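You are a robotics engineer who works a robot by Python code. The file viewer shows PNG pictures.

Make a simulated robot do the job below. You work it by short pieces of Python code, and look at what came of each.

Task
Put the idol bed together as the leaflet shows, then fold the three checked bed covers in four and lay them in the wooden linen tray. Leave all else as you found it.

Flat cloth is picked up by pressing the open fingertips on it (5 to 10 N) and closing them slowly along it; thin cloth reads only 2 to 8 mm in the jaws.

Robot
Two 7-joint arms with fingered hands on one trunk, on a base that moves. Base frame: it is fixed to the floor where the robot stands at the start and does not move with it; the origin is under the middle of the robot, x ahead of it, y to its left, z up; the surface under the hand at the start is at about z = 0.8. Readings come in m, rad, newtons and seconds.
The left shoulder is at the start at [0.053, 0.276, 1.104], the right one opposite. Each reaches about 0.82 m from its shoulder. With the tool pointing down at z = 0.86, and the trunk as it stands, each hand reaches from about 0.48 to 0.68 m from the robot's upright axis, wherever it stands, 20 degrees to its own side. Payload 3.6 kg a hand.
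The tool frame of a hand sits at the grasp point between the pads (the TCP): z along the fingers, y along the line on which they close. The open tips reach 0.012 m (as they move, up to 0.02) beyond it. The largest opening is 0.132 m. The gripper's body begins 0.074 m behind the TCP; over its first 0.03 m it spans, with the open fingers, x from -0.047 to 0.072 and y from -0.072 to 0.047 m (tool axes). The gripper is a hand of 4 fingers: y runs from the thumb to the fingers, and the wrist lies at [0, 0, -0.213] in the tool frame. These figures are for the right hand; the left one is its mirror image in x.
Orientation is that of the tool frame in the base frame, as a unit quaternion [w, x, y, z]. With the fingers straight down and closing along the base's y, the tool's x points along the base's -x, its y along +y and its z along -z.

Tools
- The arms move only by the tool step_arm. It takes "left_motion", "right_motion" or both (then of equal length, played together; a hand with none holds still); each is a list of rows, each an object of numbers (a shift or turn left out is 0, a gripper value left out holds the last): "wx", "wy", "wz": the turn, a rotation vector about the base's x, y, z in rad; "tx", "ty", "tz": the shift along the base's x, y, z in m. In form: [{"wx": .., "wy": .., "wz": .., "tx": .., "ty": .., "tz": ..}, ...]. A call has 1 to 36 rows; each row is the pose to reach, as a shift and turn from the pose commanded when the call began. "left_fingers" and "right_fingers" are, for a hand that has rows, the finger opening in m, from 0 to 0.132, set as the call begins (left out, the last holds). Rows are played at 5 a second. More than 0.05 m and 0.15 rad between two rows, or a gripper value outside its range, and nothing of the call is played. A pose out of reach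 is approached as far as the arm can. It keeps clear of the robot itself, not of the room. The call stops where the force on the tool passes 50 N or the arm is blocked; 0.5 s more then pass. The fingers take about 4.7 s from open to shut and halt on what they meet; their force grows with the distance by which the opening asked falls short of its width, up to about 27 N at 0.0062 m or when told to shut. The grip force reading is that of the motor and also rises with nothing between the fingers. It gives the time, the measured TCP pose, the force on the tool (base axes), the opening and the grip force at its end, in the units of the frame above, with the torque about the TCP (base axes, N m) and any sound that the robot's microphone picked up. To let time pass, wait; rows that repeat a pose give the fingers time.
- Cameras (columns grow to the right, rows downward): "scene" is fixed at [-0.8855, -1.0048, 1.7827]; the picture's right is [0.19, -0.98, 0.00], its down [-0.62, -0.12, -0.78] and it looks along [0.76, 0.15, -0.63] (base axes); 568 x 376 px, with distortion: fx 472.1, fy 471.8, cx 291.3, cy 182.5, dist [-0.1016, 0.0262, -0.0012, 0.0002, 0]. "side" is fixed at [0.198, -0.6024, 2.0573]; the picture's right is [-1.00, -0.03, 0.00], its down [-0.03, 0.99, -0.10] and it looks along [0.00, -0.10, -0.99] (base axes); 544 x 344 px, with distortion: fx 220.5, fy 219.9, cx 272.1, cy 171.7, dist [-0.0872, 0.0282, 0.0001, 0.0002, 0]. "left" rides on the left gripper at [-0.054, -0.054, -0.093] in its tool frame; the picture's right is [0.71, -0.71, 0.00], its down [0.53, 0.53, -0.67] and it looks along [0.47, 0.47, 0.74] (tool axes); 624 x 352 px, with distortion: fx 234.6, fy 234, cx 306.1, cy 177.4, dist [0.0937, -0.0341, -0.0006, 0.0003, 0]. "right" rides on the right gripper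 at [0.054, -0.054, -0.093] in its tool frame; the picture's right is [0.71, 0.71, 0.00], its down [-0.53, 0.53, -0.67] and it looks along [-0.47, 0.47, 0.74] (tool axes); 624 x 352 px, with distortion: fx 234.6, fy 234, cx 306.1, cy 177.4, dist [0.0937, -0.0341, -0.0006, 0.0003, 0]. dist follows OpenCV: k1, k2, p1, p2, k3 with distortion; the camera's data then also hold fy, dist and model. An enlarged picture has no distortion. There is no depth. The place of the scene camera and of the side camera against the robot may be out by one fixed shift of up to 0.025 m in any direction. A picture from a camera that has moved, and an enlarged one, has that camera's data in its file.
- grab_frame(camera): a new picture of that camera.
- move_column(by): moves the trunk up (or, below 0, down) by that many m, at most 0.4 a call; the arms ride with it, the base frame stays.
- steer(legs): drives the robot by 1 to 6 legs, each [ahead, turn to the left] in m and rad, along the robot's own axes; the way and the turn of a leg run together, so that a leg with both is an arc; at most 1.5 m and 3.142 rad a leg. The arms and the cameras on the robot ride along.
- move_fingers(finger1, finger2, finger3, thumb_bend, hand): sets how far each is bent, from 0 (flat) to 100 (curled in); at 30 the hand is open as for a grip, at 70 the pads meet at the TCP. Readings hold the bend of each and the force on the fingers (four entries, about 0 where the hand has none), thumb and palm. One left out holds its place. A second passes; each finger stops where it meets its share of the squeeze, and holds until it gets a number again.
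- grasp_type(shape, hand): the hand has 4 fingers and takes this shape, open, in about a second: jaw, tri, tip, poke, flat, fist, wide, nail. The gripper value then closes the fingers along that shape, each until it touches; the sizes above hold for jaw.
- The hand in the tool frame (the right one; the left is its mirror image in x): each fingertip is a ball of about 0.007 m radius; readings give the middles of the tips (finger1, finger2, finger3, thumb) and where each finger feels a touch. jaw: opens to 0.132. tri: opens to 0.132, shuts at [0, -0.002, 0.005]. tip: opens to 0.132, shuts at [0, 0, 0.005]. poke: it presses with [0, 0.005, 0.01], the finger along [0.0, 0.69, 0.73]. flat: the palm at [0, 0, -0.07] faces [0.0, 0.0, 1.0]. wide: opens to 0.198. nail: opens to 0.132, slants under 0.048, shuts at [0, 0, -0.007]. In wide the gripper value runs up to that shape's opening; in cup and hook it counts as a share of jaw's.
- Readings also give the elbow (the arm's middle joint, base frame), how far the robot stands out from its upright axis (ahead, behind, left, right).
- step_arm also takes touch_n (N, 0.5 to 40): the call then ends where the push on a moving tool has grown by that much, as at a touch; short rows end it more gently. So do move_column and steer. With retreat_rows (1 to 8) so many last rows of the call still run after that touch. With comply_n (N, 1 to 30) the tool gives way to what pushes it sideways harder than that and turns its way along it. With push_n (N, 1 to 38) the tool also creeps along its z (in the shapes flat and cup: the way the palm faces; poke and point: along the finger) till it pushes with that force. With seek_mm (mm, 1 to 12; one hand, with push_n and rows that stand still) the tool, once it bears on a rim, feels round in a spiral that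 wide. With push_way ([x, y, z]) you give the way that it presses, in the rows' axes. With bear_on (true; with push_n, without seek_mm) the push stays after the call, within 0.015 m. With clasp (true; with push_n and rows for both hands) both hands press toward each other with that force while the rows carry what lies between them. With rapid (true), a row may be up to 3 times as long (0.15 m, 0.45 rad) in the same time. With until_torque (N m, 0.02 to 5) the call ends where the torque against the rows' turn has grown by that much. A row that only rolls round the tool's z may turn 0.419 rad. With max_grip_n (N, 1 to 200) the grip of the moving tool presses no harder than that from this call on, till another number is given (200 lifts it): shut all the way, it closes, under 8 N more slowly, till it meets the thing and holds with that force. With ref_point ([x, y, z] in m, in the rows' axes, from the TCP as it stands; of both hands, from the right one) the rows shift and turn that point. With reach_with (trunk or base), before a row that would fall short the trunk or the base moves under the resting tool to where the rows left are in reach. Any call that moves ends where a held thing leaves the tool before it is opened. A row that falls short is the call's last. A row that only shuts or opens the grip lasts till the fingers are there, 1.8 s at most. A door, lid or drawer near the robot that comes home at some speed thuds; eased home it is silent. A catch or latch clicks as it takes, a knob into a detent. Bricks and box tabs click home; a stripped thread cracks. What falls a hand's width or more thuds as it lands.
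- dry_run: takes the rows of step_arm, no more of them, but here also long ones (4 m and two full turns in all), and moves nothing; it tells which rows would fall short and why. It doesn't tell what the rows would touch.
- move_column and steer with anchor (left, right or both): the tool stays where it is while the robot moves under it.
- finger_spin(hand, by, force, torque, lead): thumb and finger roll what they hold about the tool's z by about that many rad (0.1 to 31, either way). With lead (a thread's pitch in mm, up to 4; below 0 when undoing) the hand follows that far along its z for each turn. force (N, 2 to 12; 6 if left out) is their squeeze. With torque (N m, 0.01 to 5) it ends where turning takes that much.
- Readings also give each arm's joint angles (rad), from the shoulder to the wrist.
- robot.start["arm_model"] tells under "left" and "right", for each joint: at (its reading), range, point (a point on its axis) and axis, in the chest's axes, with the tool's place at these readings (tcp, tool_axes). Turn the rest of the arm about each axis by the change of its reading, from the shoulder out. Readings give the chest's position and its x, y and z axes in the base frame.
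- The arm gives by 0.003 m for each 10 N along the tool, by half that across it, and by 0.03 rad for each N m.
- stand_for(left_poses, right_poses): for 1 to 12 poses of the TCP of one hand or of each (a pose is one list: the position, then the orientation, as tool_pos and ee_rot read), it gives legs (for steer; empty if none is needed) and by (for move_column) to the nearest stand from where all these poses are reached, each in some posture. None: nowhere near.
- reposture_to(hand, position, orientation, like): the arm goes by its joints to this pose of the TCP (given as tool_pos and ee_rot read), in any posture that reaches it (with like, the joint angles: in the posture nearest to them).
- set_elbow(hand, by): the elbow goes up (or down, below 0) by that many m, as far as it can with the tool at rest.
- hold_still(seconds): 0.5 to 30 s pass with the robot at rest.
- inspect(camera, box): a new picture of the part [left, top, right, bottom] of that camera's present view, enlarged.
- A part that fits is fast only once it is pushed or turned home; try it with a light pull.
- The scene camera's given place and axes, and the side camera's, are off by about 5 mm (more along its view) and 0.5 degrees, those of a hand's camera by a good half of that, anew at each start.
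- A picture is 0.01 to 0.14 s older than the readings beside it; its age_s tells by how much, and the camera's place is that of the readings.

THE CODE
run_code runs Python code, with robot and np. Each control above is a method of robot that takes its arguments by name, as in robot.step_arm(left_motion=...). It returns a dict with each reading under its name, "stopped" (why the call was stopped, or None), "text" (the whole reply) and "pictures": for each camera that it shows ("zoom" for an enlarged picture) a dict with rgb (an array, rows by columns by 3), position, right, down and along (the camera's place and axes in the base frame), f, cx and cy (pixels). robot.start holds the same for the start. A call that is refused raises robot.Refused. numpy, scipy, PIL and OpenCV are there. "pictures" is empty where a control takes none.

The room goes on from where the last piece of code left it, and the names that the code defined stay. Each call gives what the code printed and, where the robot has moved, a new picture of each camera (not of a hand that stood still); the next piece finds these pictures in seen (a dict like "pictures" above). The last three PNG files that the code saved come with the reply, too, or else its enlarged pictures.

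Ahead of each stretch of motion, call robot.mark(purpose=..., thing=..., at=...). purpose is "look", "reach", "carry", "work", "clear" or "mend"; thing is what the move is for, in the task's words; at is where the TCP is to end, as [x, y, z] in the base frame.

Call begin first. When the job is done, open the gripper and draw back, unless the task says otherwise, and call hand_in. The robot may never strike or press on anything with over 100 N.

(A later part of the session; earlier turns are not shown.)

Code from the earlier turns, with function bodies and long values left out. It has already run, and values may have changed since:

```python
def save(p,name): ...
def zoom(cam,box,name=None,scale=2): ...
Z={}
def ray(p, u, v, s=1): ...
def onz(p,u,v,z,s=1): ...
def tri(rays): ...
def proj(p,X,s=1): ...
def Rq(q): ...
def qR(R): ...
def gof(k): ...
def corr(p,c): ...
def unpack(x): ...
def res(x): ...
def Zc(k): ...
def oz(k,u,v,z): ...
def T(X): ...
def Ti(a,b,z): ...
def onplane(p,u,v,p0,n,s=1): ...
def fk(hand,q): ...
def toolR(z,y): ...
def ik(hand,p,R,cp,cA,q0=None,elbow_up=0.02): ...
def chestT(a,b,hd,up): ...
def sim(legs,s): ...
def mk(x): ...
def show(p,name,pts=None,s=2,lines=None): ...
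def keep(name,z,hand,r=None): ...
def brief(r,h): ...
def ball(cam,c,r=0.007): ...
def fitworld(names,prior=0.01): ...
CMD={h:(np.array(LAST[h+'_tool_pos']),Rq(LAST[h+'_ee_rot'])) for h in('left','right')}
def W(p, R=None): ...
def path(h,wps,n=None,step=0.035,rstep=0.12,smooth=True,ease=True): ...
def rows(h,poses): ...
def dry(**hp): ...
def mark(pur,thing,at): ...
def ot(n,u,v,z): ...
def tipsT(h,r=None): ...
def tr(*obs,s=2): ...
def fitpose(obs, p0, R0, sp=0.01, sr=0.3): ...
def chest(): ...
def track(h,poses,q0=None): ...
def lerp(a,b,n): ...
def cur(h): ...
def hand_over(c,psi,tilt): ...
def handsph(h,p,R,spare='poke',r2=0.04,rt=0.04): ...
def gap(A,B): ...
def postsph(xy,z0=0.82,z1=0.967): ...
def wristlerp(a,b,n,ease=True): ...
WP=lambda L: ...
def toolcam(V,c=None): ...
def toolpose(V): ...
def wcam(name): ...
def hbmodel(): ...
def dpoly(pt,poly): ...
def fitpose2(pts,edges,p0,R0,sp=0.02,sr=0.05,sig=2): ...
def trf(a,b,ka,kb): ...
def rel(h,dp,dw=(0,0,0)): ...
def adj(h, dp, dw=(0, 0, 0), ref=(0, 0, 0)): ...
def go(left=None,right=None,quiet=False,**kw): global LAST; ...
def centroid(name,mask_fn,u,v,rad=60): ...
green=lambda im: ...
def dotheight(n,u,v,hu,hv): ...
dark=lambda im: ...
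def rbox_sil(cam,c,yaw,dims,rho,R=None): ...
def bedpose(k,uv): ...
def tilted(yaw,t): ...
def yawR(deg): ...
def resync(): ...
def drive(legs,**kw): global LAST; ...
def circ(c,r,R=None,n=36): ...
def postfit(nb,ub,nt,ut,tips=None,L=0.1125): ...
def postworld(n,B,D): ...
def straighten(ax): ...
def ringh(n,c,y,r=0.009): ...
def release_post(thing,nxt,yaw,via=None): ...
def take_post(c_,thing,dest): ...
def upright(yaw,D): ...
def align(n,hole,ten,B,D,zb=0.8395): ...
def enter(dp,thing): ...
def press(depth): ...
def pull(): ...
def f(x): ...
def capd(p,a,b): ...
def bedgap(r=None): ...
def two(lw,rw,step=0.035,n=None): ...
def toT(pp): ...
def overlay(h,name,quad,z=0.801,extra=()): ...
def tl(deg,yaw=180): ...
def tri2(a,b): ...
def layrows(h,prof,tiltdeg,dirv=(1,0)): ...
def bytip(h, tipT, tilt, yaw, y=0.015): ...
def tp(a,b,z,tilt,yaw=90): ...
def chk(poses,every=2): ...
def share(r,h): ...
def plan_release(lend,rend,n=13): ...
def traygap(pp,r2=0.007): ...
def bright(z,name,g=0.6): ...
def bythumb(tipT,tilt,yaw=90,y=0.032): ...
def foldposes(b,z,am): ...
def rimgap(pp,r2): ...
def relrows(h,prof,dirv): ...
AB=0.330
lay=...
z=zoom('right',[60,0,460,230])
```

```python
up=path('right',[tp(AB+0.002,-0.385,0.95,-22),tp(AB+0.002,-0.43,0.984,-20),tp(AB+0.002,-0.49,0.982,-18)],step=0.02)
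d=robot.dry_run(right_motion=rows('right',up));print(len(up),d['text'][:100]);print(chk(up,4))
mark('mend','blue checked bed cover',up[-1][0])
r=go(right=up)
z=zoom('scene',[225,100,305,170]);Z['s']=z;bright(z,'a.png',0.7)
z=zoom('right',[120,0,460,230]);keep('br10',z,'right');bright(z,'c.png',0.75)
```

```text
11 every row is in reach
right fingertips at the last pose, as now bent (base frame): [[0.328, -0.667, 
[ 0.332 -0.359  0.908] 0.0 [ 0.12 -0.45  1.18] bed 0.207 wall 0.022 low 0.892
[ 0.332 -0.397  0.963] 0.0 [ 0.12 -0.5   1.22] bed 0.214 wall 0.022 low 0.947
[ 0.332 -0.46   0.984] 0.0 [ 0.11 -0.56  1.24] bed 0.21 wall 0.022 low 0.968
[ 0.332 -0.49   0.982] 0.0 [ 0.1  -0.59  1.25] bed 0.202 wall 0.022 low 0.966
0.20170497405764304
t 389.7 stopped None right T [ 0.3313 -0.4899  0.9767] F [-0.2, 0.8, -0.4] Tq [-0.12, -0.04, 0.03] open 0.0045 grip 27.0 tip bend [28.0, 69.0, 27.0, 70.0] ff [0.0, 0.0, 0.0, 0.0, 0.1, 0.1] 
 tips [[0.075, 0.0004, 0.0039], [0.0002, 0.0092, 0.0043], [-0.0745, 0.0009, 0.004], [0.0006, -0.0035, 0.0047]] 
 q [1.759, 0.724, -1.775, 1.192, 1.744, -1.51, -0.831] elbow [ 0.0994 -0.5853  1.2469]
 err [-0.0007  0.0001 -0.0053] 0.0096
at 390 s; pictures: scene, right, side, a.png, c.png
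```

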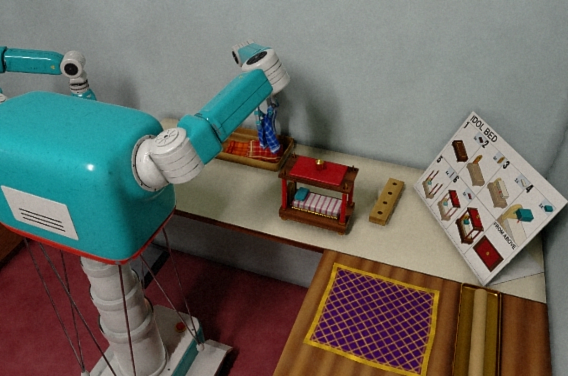

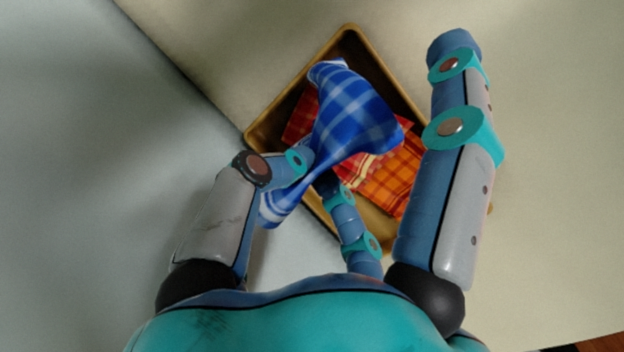

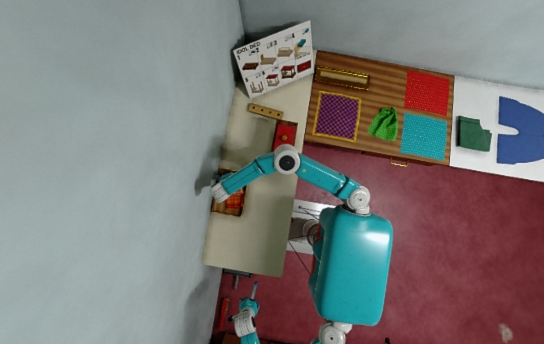

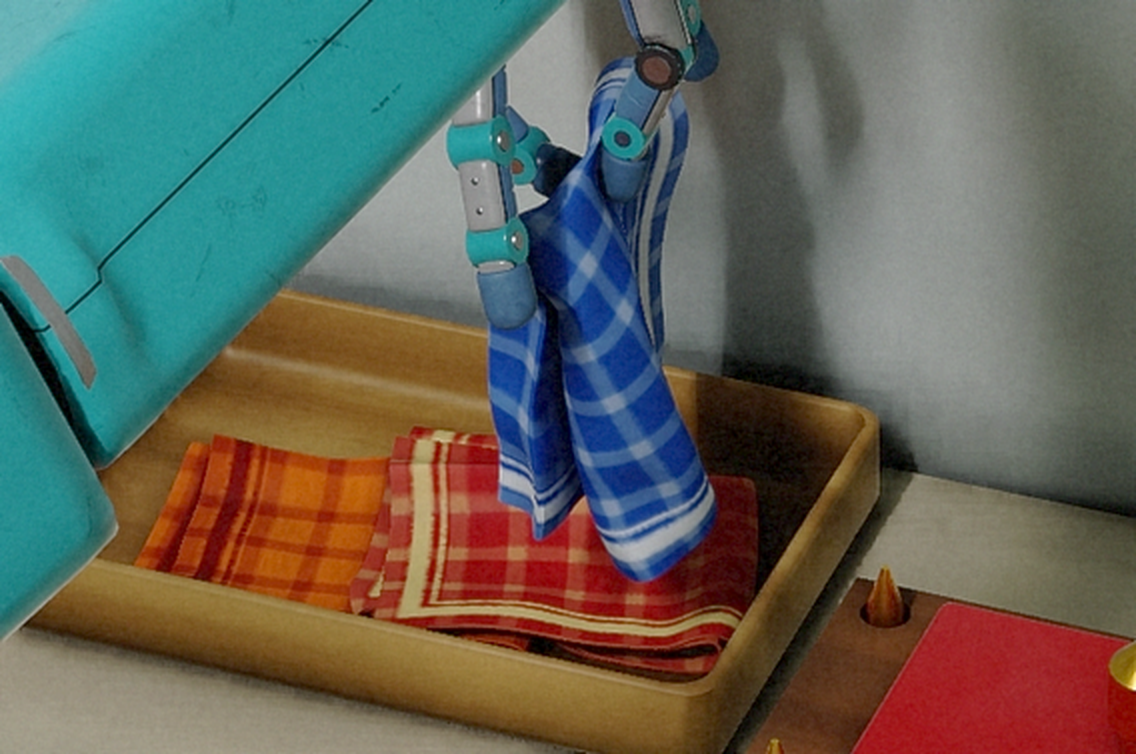

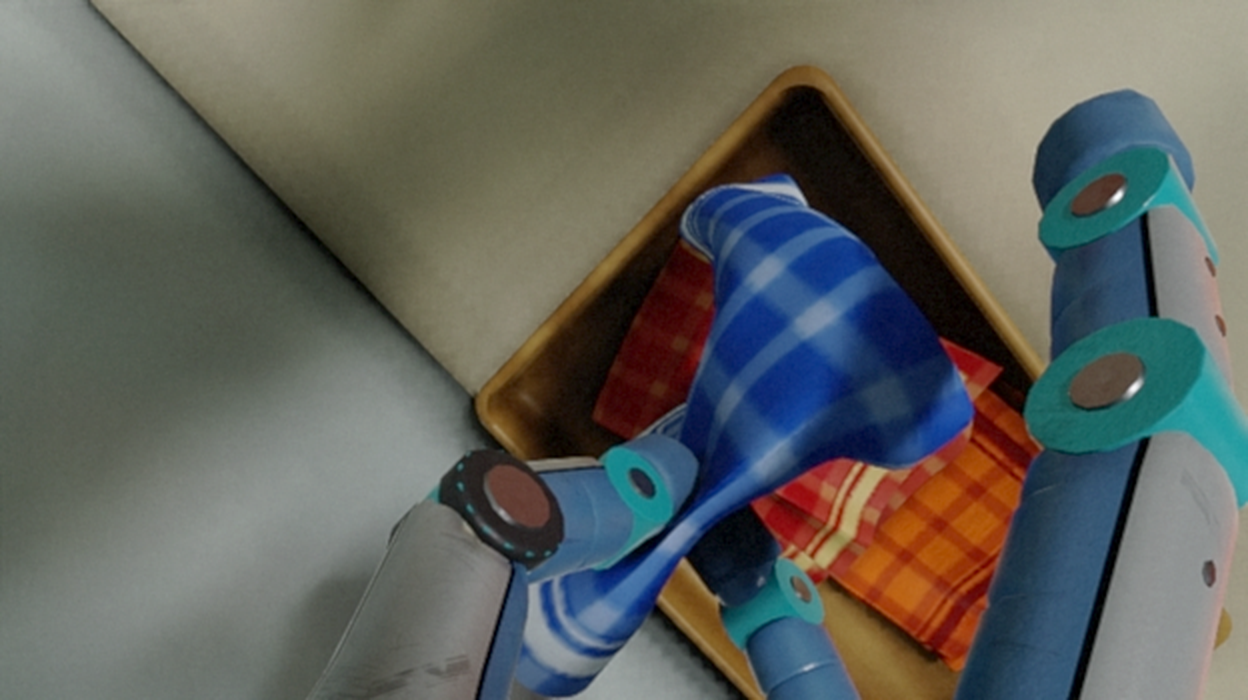

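```python
lay=[tp(AB+0.003,b,z,t) for b,z,t in [(-0.489,0.974,-18),(-0.486,0.96,-19),(-0.479,0.945,-20),(-0.466,0.932,-21),(-0.448,0.922,-22),(-0.427,0.912,-23),(-0.405,0.902,-24),(-0.385,0.891,-25),(-0.368,0.880,-25),(-0.356,0.871,-25),(-0.350,0.866,-25),(-0.349,0.865,-25)]]
d=robot.dry_run(right_motion=rows('right',lay));print(d['text'][:100])
mark('carry','blue checked bed cover',lay[-1][0])
r=go(right=lay)
z=zoom('scene',[215,110,295,170]);Z['s']=z;bright(z,'a.png',0.7)
z=zoom('side',[205,165,265,220]);Z['t']=z;bright(z,'b.png',0.75)
z=zoom('right',[60,0,460,230]);keep('br11',z,'right');bright(z,'c.png',0.75)
```

```text
every row is in reach
right fingertips at the last pose, as now bent (base frame): [[0.348, -0.528, 
t 394.6 stopped None right T [ 0.3323 -0.349   0.8602] F [-0.6, 0.7, -0.2] Tq [-0.11, -0.09, 0.05] open 0.0045 grip 27.4 tip bend [28.0, 69.0, 27.0, 70.0] ff [0.0, 0.0, 0.0, 0.0, 0.0, 0.0] 
 tips [[0.075, 0.0004, 0.0039], [0.0002, 0.0092, 0.0043], [-0.0745, 0.0009, 0.004], [0.0006, -0.0035, 0.0047]] 
 q [1.592, 0.115, -1.808, 0.607, 1.665, -1.527, -0.787] elbow [ 0.1078 -0.4215  1.1411]
 err [-0.0007 -0.     -0.0048] 0.0059
at 395 s; pictures: scene, right, side, a.png, b.png, c.png
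```

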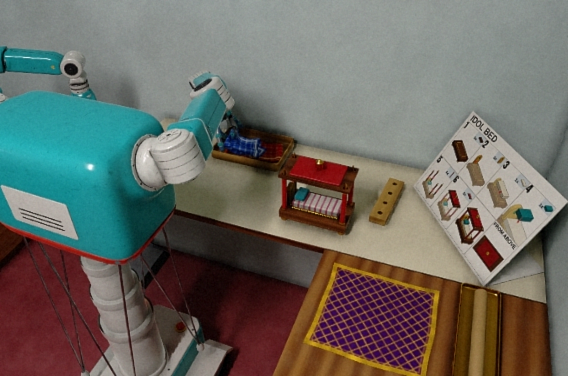

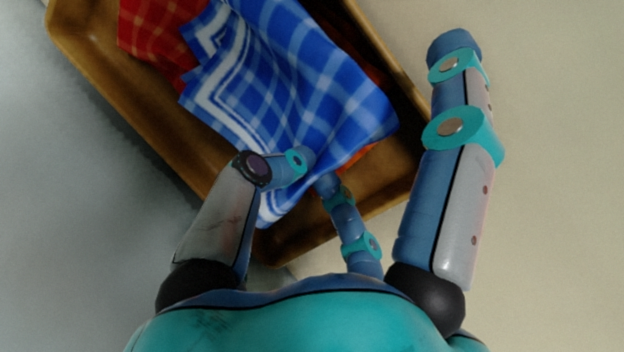

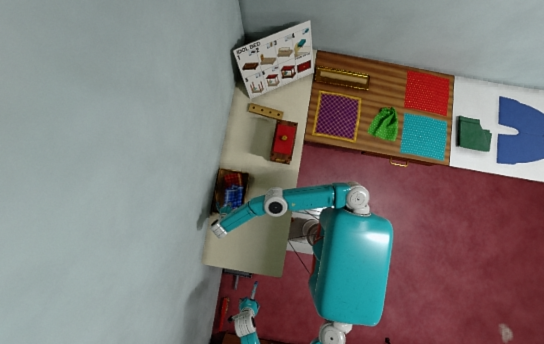

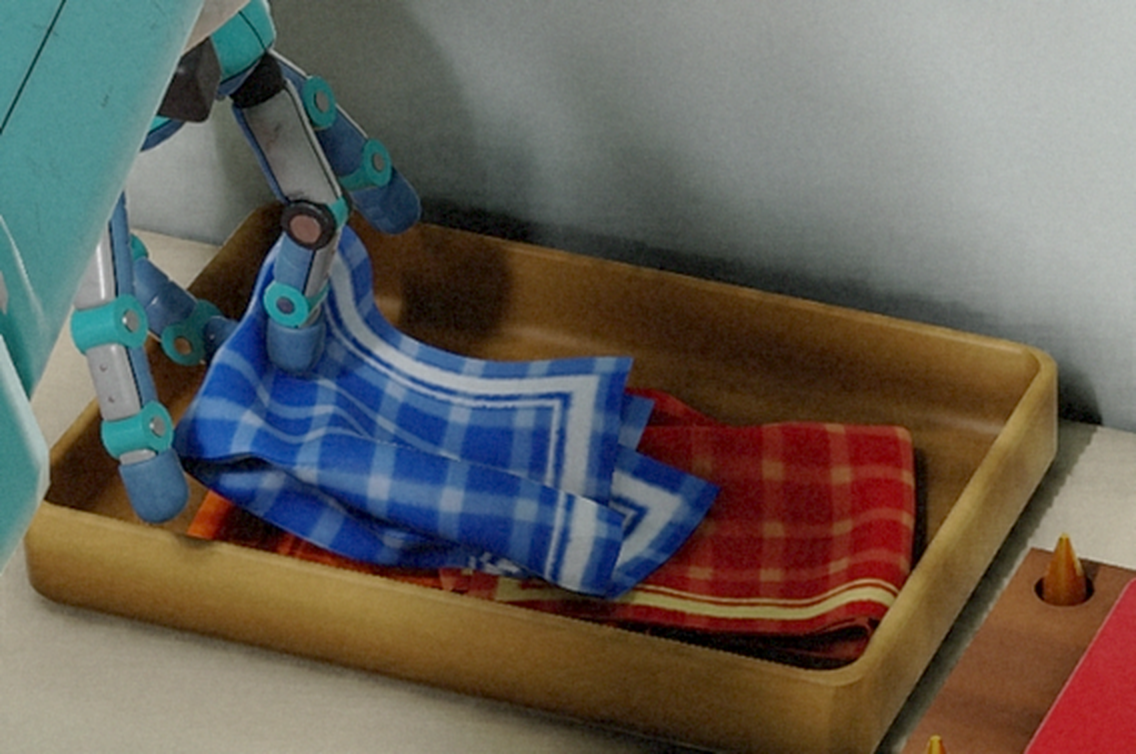

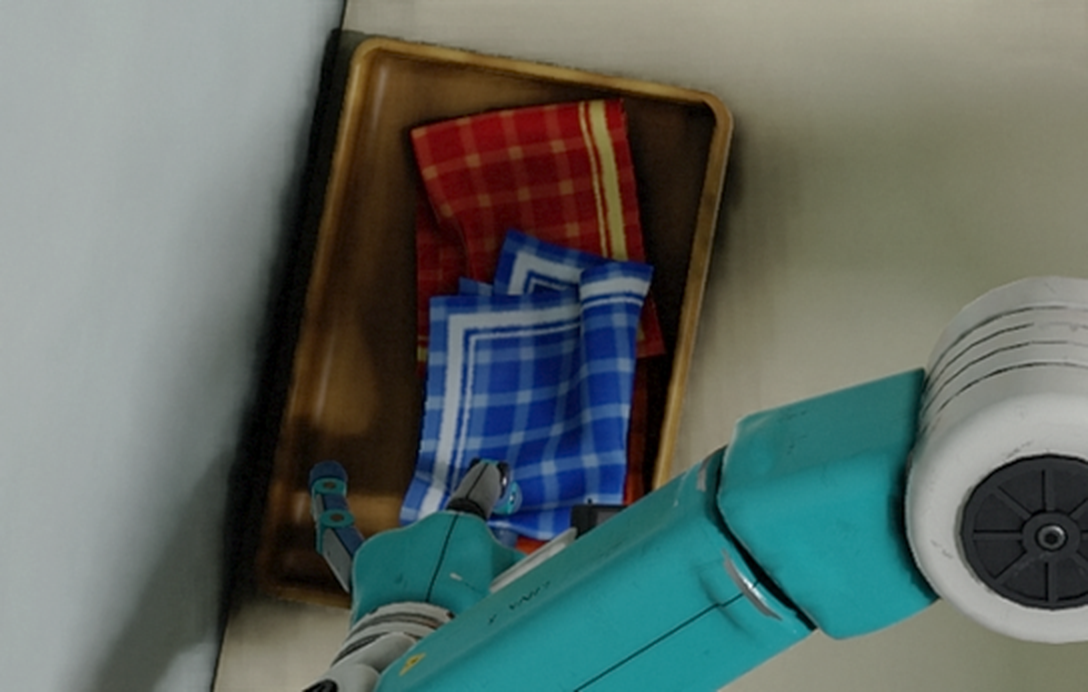

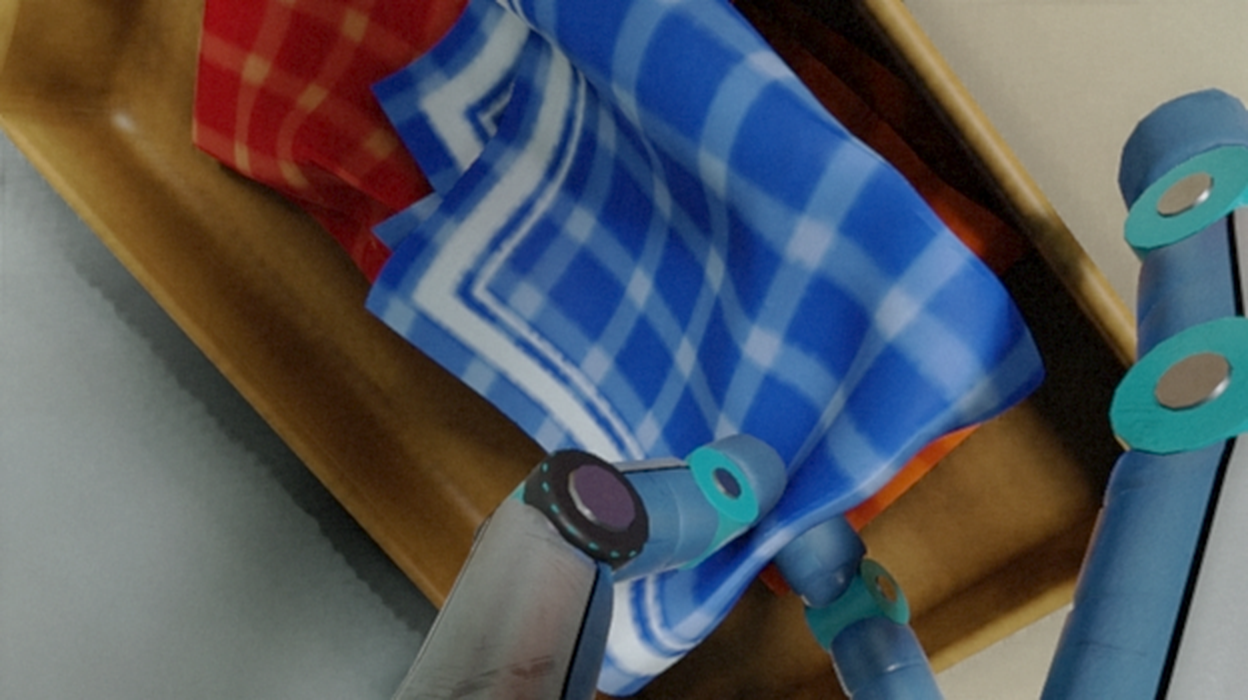

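```python
RT_=tri2(('s',632,357),('br11',366,305));RB_=tri2(('s',719,487),('br11',372,86));LB_=tri2(('s',654,399),('br11',372,230))
print(RT_,RB_,LB_)
print(tri2(('t',430,297),('s',632,357)),tri2(('t',510,229),('s',719,487)),tri2(('t',460,279),('s',654,399)),tri2(('t',653,266),('s',612,598)))
print(np.linalg.norm(RT_[0]-RB_[0]),np.linalg.norm(RB_[0]-LB_[0]),np.linalg.norm(RT_[0]-LB_[0]))
z=zoom('scene',[222,132,268,162]);Z['s2']=z;bright(z,'a.png',0.65)
z=zoom('side',[222,180,250,206]);Z['t2']=z;bright(z,'b.png',0.7)
```

```text
(array([ 0.3853, -0.4348,  0.8368]), 0.0002) (array([ 0.3602, -0.4706,  0.8173]), 0.0002) (array([ 0.375 , -0.4455,  0.8316]), 0.0002)
(array([ 0.3841, -0.4353,  0.8379]), 0.0001) (array([ 0.3584, -0.4711,  0.8187]), 0.0003) (array([ 0.3738, -0.4456,  0.8326]), 0.0005) (array([ 0.2917, -0.4659,  0.825 ]), 0.0011)
0.04787303188965883 0.03245094972176133 0.01574427314489366
at 395 s; pictures: a.png, b.png
```

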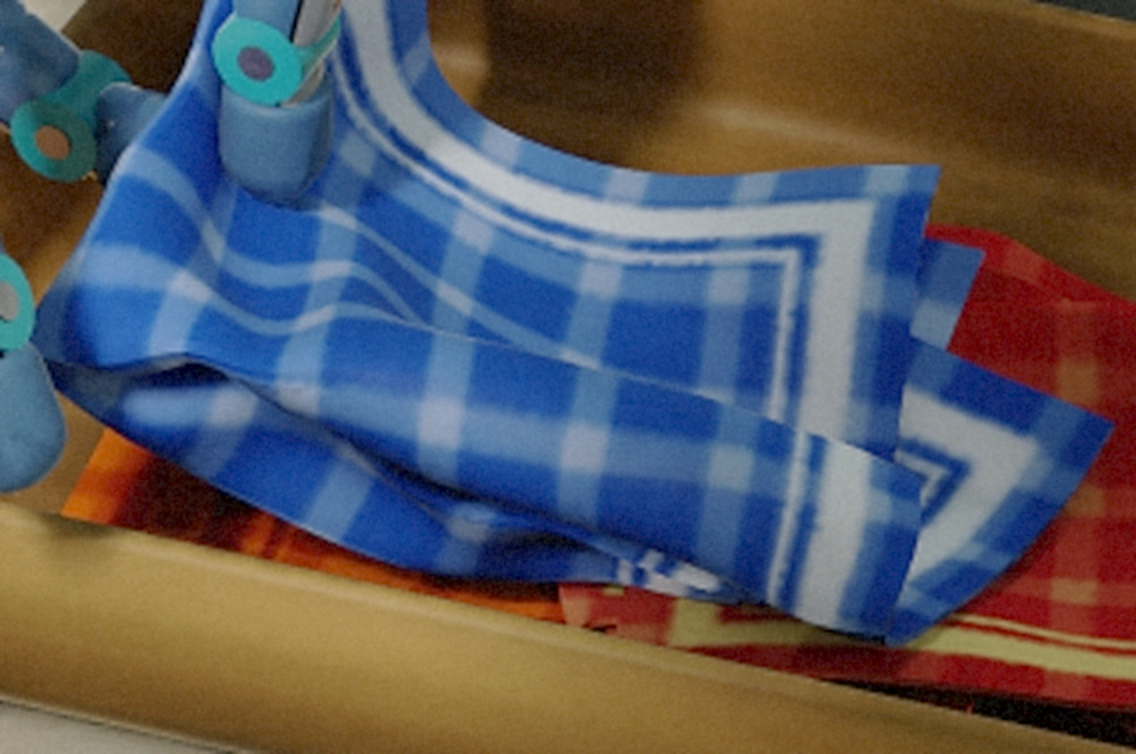

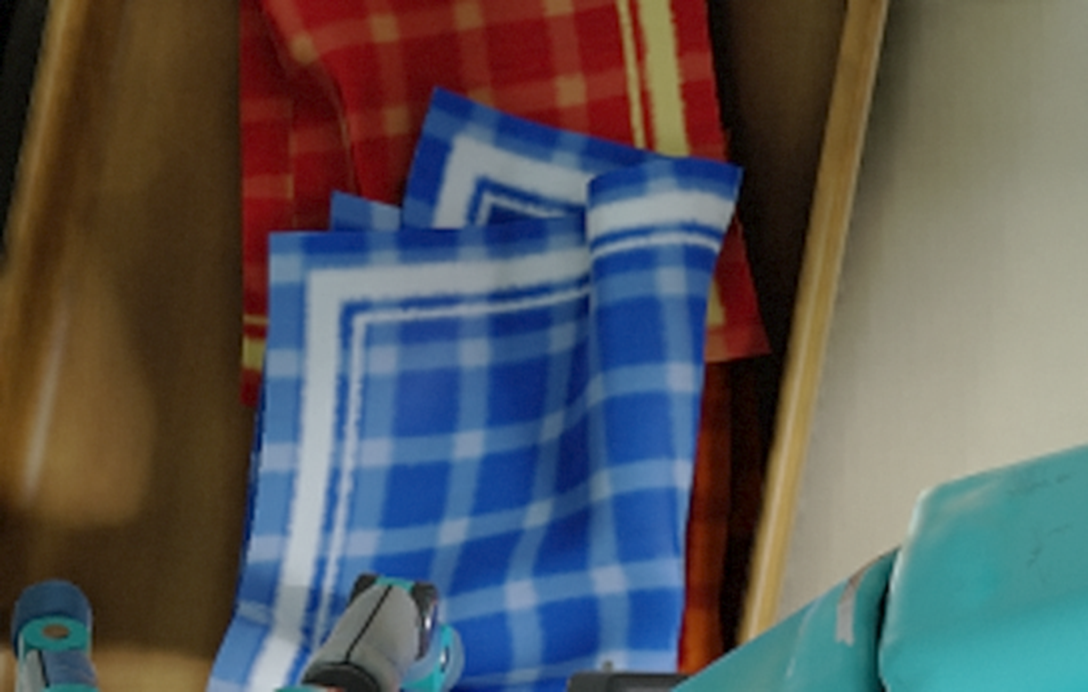

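```python
up=path('right',[tp(0.337,-0.385,0.935,-23),tp(0.347,-0.43,0.976,-20),tp(0.359,-0.474,0.976,-18)],step=0.025)
dn_=[tp(a,b,z,t) for a,b,z,t in [(0.360,-0.480,0.964,-18),(0.360,-0.479,0.951,-19),(0.358,-0.475,0.942,-19),(0.350,-0.470,0.937,-20),(0.340,-0.463,0.933,-20),(0.330,-0.454,0.929,-21),(0.323,-0.442,0.923,-22),(0.321,-0.425,0.914,-23),(0.322,-0.405,0.903,-24),(0.325,-0.386,0.892,-25),(0.328,-0.369,0.881,-25),(0.33,-0.357,0.872,-25),(0.331,-0.351,0.866,-25),(0.331,-0.35,0.865,-25)]]
mv=up+dn_
d=robot.dry_run(right_motion=rows('right',mv));print(len(mv),d['text'][:100]);print(chk(mv,5))
if 'every row' in d['text']:
    mark('mend','blue checked bed cover',mv[-1][0])
    r=go(right=mv)
    z=zoom('scene',[215,110,295,170]);Z['s']=z;bright(z,'a.png',0.7)
    z=zoom('side',[205,165,265,220]);Z['t']=z;bright(z,'b.png',0.75)
    z=zoom('right',[60,0,460,230]);keep('br12',z,'right');bright(z,'c.png',0.75)
```

```text
23 every row is in reach
right fingertips at the last pose, as now bent (base frame): [[0.346, -0.529, 
[ 0.333 -0.355  0.883] 0.0 [ 0.11 -0.43  1.16] bed 0.202 wall 0.021 low 0.866
[ 0.344 -0.42   0.973] 0.0 [ 0.12 -0.51  1.23] bed 0.211 wall 0.01 low 0.957
[ 0.36  -0.479  0.951] 0.0 [ 0.11 -0.55  1.21] bed 0.185 wall -0.006 low 0.935
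[ 0.323 -0.442  0.923] 0.0 [ 0.11 -0.54  1.21] bed 0.185 wall 0.031 low 0.907
[ 0.33  -0.357  0.872] 0.0 [ 0.11 -0.44  1.15] bed 0.198 wall 0.024 low 0.856
[ 0.331 -0.35   0.865] 0.0 [ 0.11 -0.42  1.14] bed 0.201 wall 0.023 low 0.849
0.18092535909289872
t 399.6 stopped None right T [ 0.3311 -0.3499  0.8597] F [-0.6, 0.5, -0.1] Tq [-0.09, -0.1, 0.06] open 0.0045 grip 27.3 tip bend [28.0, 69.0, 27.0, 70.0] ff [0.0, 0.0, 0.0, 0.0, 0.1, 0.2] 
 tips [[0.075, 0.0004, 0.0039], [0.0002, 0.0092, 0.0043], [-0.0745, 0.0009, 0.004], [0.0006, -0.0035, 0.0047]] 
 q [1.593, 0.122, -1.813, 0.625, 1.665, -1.527, -0.775] elbow [ 0.1081 -0.4234  1.1431]
 err [ 0.0001  0.0001 -0.0053] 0.006
at 400 s; pictures: scene, side, a.png, b.png, c.png
```

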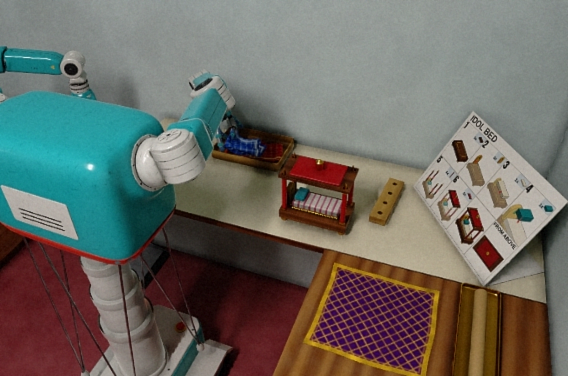

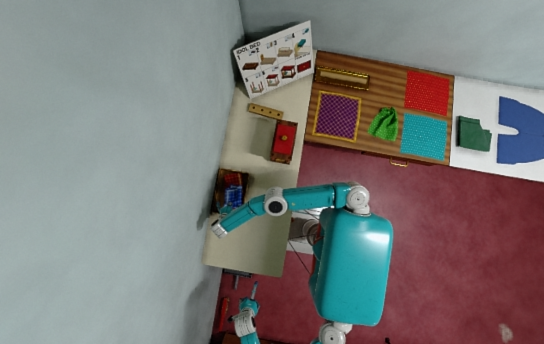

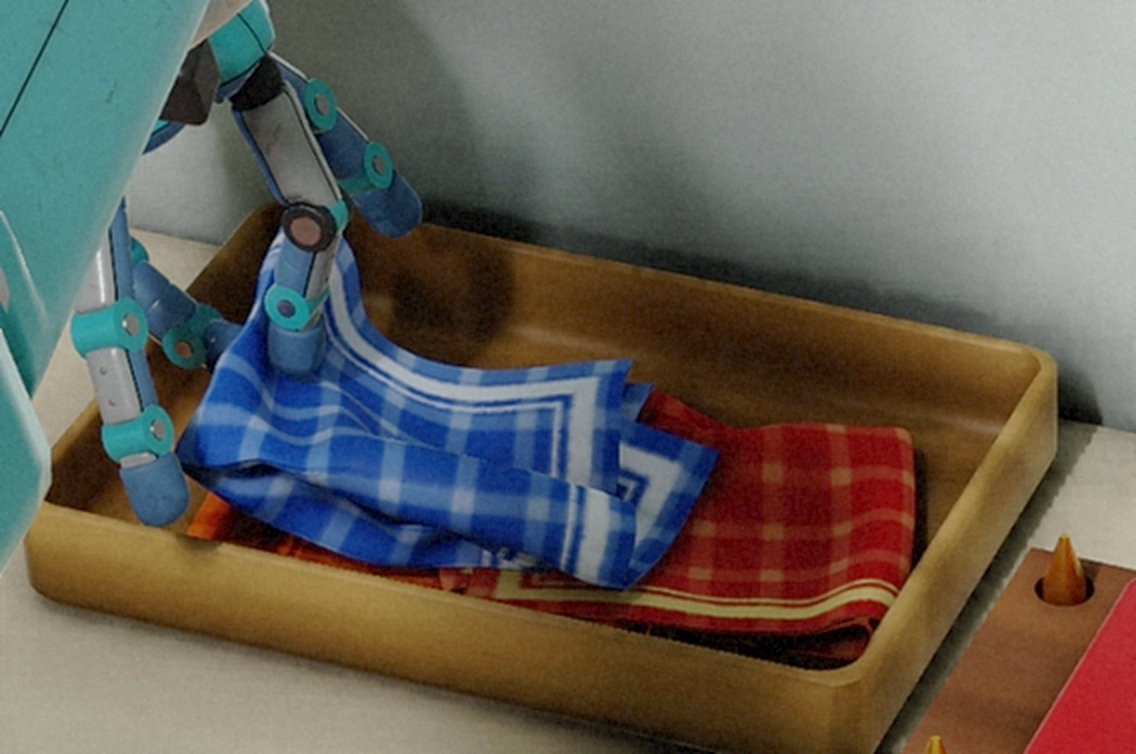

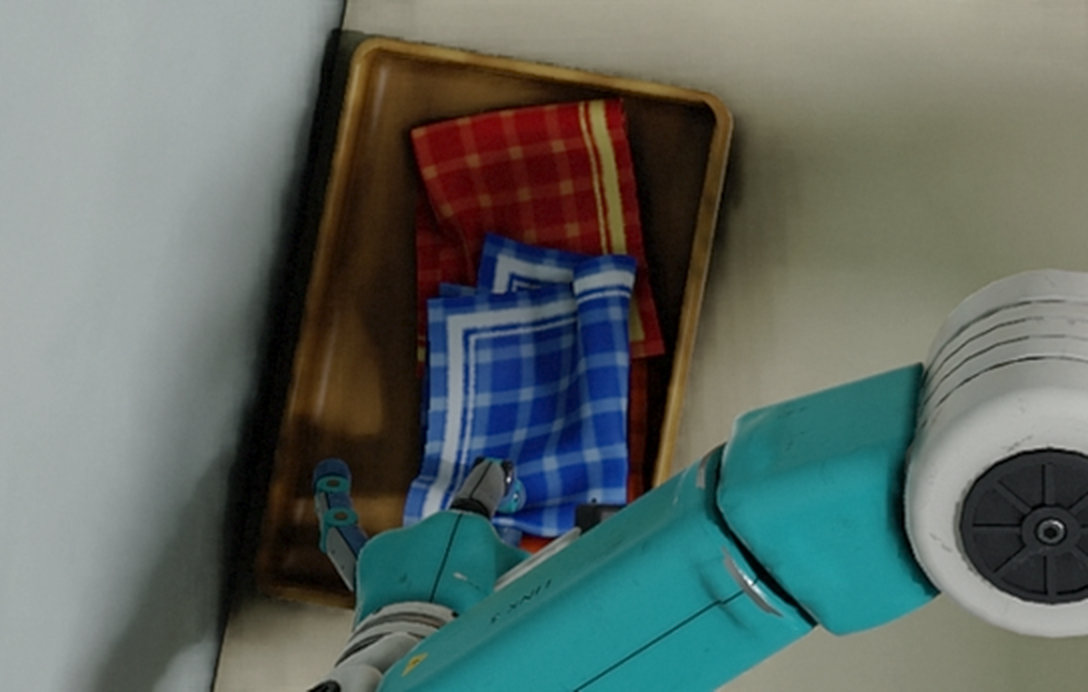

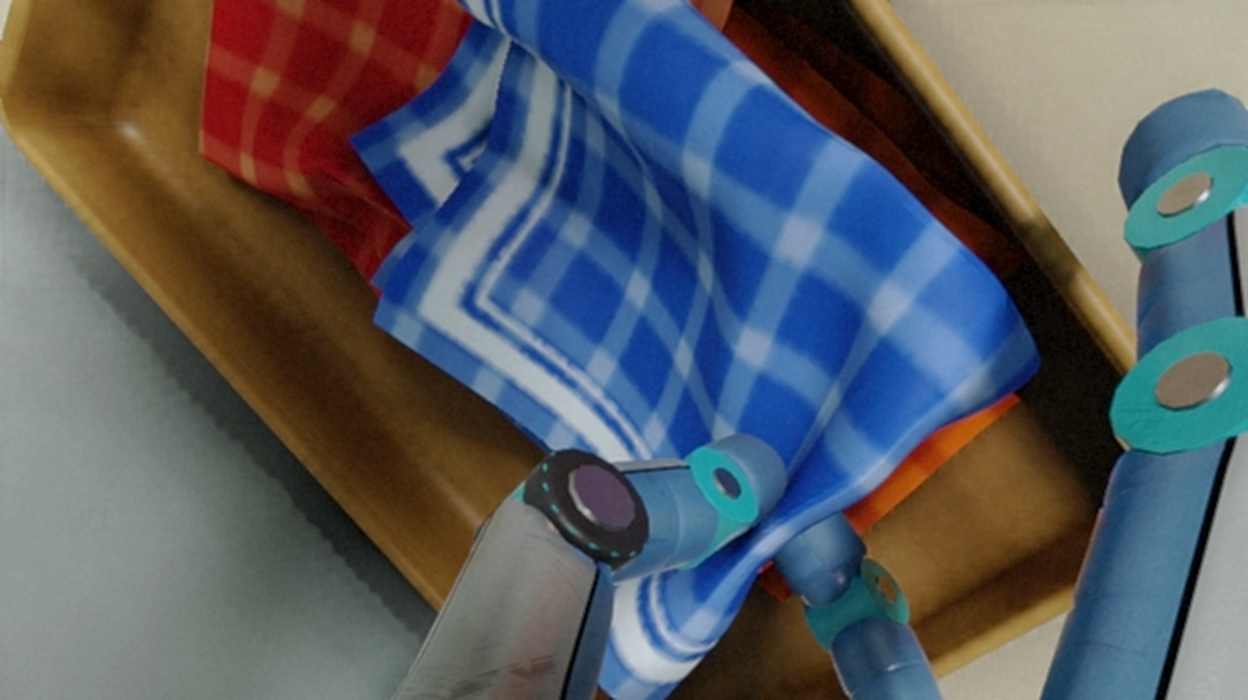

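```python
rel=[tp(0.331,b,z,t) for b,z,t in [(-0.348,0.861,-25),(-0.347,0.858,-25),(-0.346,0.858,-25),(-0.345,0.858,-25),(-0.343,0.858,-25),(-0.341,0.858,-25),(-0.338,0.859,-24),(-0.333,0.863,-22),(-0.328,0.873,-18),(-0.326,0.89,-13),(-0.327,0.912,-8)]]
sv=CMD['right'];CMD['right']=rel[-1]
back=path('right',[tp(0.30,-0.335,0.945,-2),tp(0.19,-0.35,0.965,0)],n=9)
CMD['right']=sv
mv=rel+back
print([rimgap(x,min(0.032,0.01+0.003*i)) for i,x in enumerate(rel)])
d=robot.dry_run(right_motion=rows('right',mv));print(len(mv),d['text'][:100]);g=chk(mv,5)
if 'every row' in d['text'] and g>0.05:
    mark('clear','blue checked bed cover',mv[-1][0])
    r=go(right=mv,right_fingers=0.05)
    z=zoom('scene',[212,115,302,175]);Z['s']=z;bright(z,'a.png',0.7)
    z=zoom('side',[205,165,265,220]);Z['t']=z;bright(z,'b.png',0.75)
    z=zoom('right',[0,0,400,240]);keep('br13',z,'right');bright(z,'c.png',0.75)
```

```text
[0.031, 0.026, 0.024, 0.021, 0.018, 0.014, 0.01, 0.008, 0.018, 0.038, 0.063]
20 every row is in reach
right fingertips at the last pose, as now bent (base frame): [[0.207, -0.508, 
[ 0.331 -0.348  0.861] 0.0 [ 0.11 -0.42  1.14] bed 0.202 wall 0.023 low 0.845
[ 0.331 -0.341  0.858] 0.0 [ 0.1  -0.41  1.13] bed 0.208 wall 0.023 low 0.842
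[ 0.331 -0.327  0.912] 0.0 [ 0.12 -0.48  1.19] bed 0.191 wall 0.023 low 0.897
[ 0.263 -0.34   0.957] 0.0 [ 0.11 -0.57  1.23] bed 0.197 wall 0.091 low 0.943
[ 0.19  -0.35   0.965] 0.0 [ 0.09 -0.61  1.25] bed 0.204 wall 0.164 low 0.951
t 404.1 stopped None right T [ 0.189  -0.3496  0.9609] F [0.3, -0.1, 0.2] Tq [0.01, 0.02, 0.0] open 0.0499 grip 0.1 tip bend [5.0, 55.0, 6.0, 55.0] ff [0.0, 0.1, 0.0, 0.0, 0.0, 0.1] 
 tips [[0.0954, -0.0002, -0.0082], [-0.0006, 0.0319, 0.0049], [-0.096, -0.0006, -0.0094], [-0.001, -0.0322, 0.0052]] 
 q [1.752, 0.815, -1.623, 1.838, 1.785, -1.271, -0.269] elbow [ 0.0886 -0.6089  1.255 ]
 err [-0.001   0.0004 -0.0041] 0.006
at 404 s; pictures: scene, right, side, a.png, b.png, c.png
```

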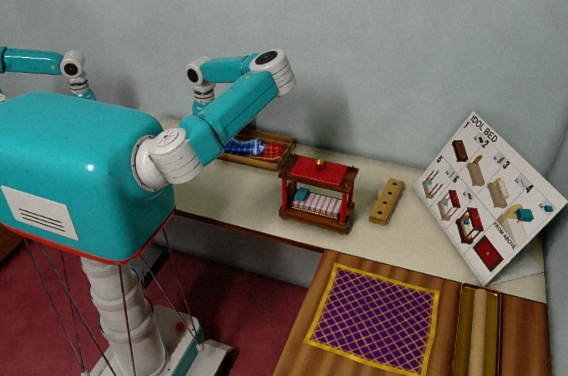

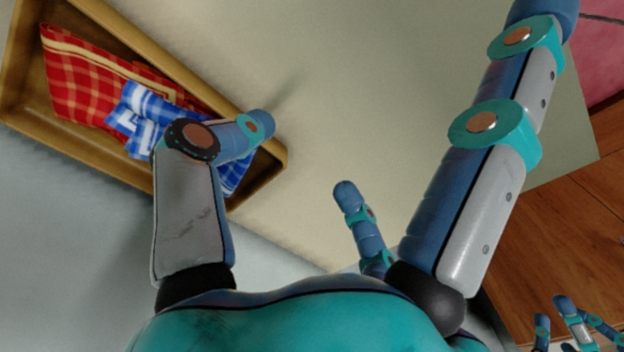

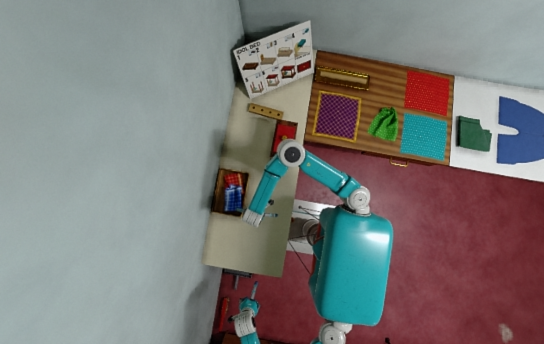

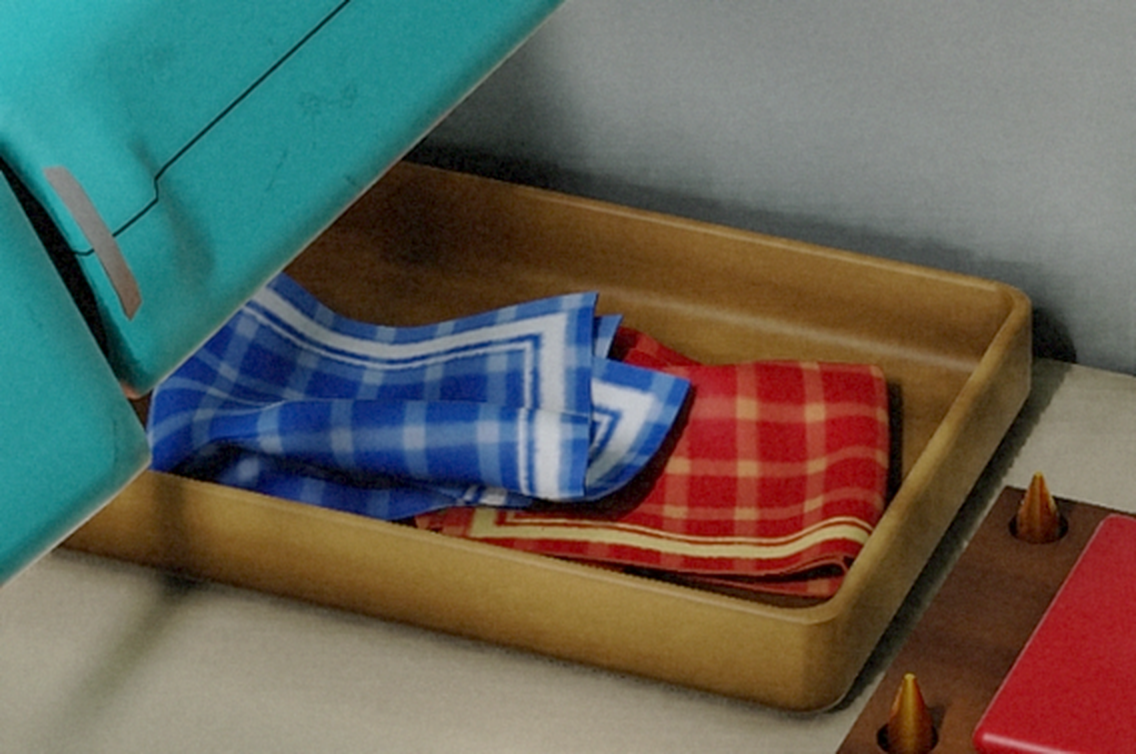

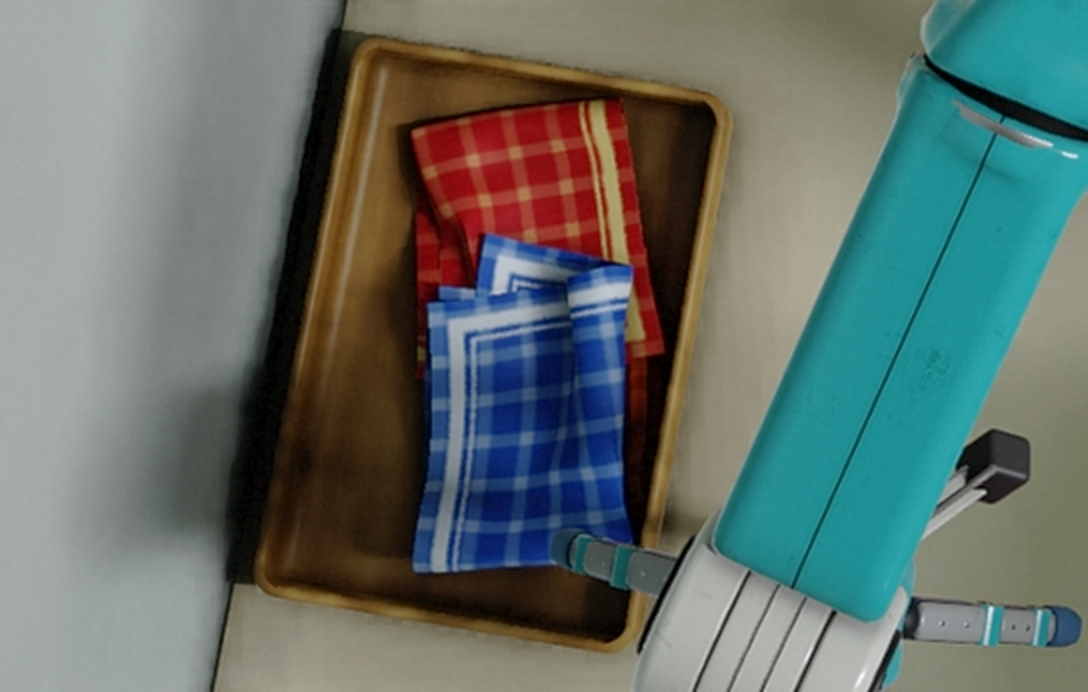

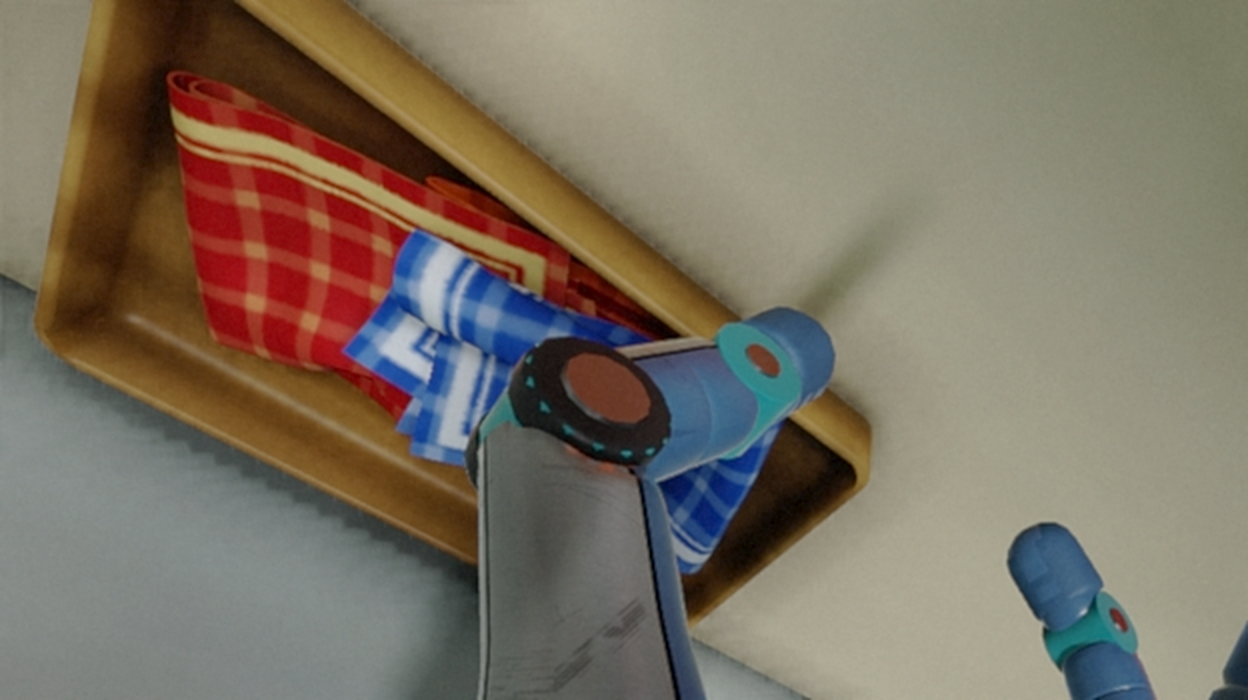

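```python
print('RT',tri2(('t',428,303),('s',598,293)),'RB',tri2(('t',486,234),('s',692,380)),'LB',tri2(('t',439,287),('s',622,316)))
print('fold corner',tri2(('t',633,266),('s',586,498)),'pleat',tri2(('t',570,279),('s',590,412)),'crest far',tri2(('t',414,571),('br13',695,573)))
z=zoom('scene',[262,145,377,240],'a.png')
z=zoom('scene',[170,90,568,376],'b.png')
z=zoom('side',[190,10,400,290],'c.png')
```

```text
RT (array([ 0.3845, -0.4325,  0.8373]), 0.0) RB (array([ 0.3671, -0.4671,  0.827 ]), 0.0004) LB (array([ 0.3821, -0.4404,  0.8329]), 0.0002)
fold corner (array([ 0.2992, -0.4637,  0.8319]), 0.0003) pleat (array([ 0.3246, -0.454 ,  0.841 ]), 0.001) crest far (array([ 0.3687, -0.317 ,  0.8382]), 0.0)
at 404 s; pictures: a.png, b.png, c.png
```

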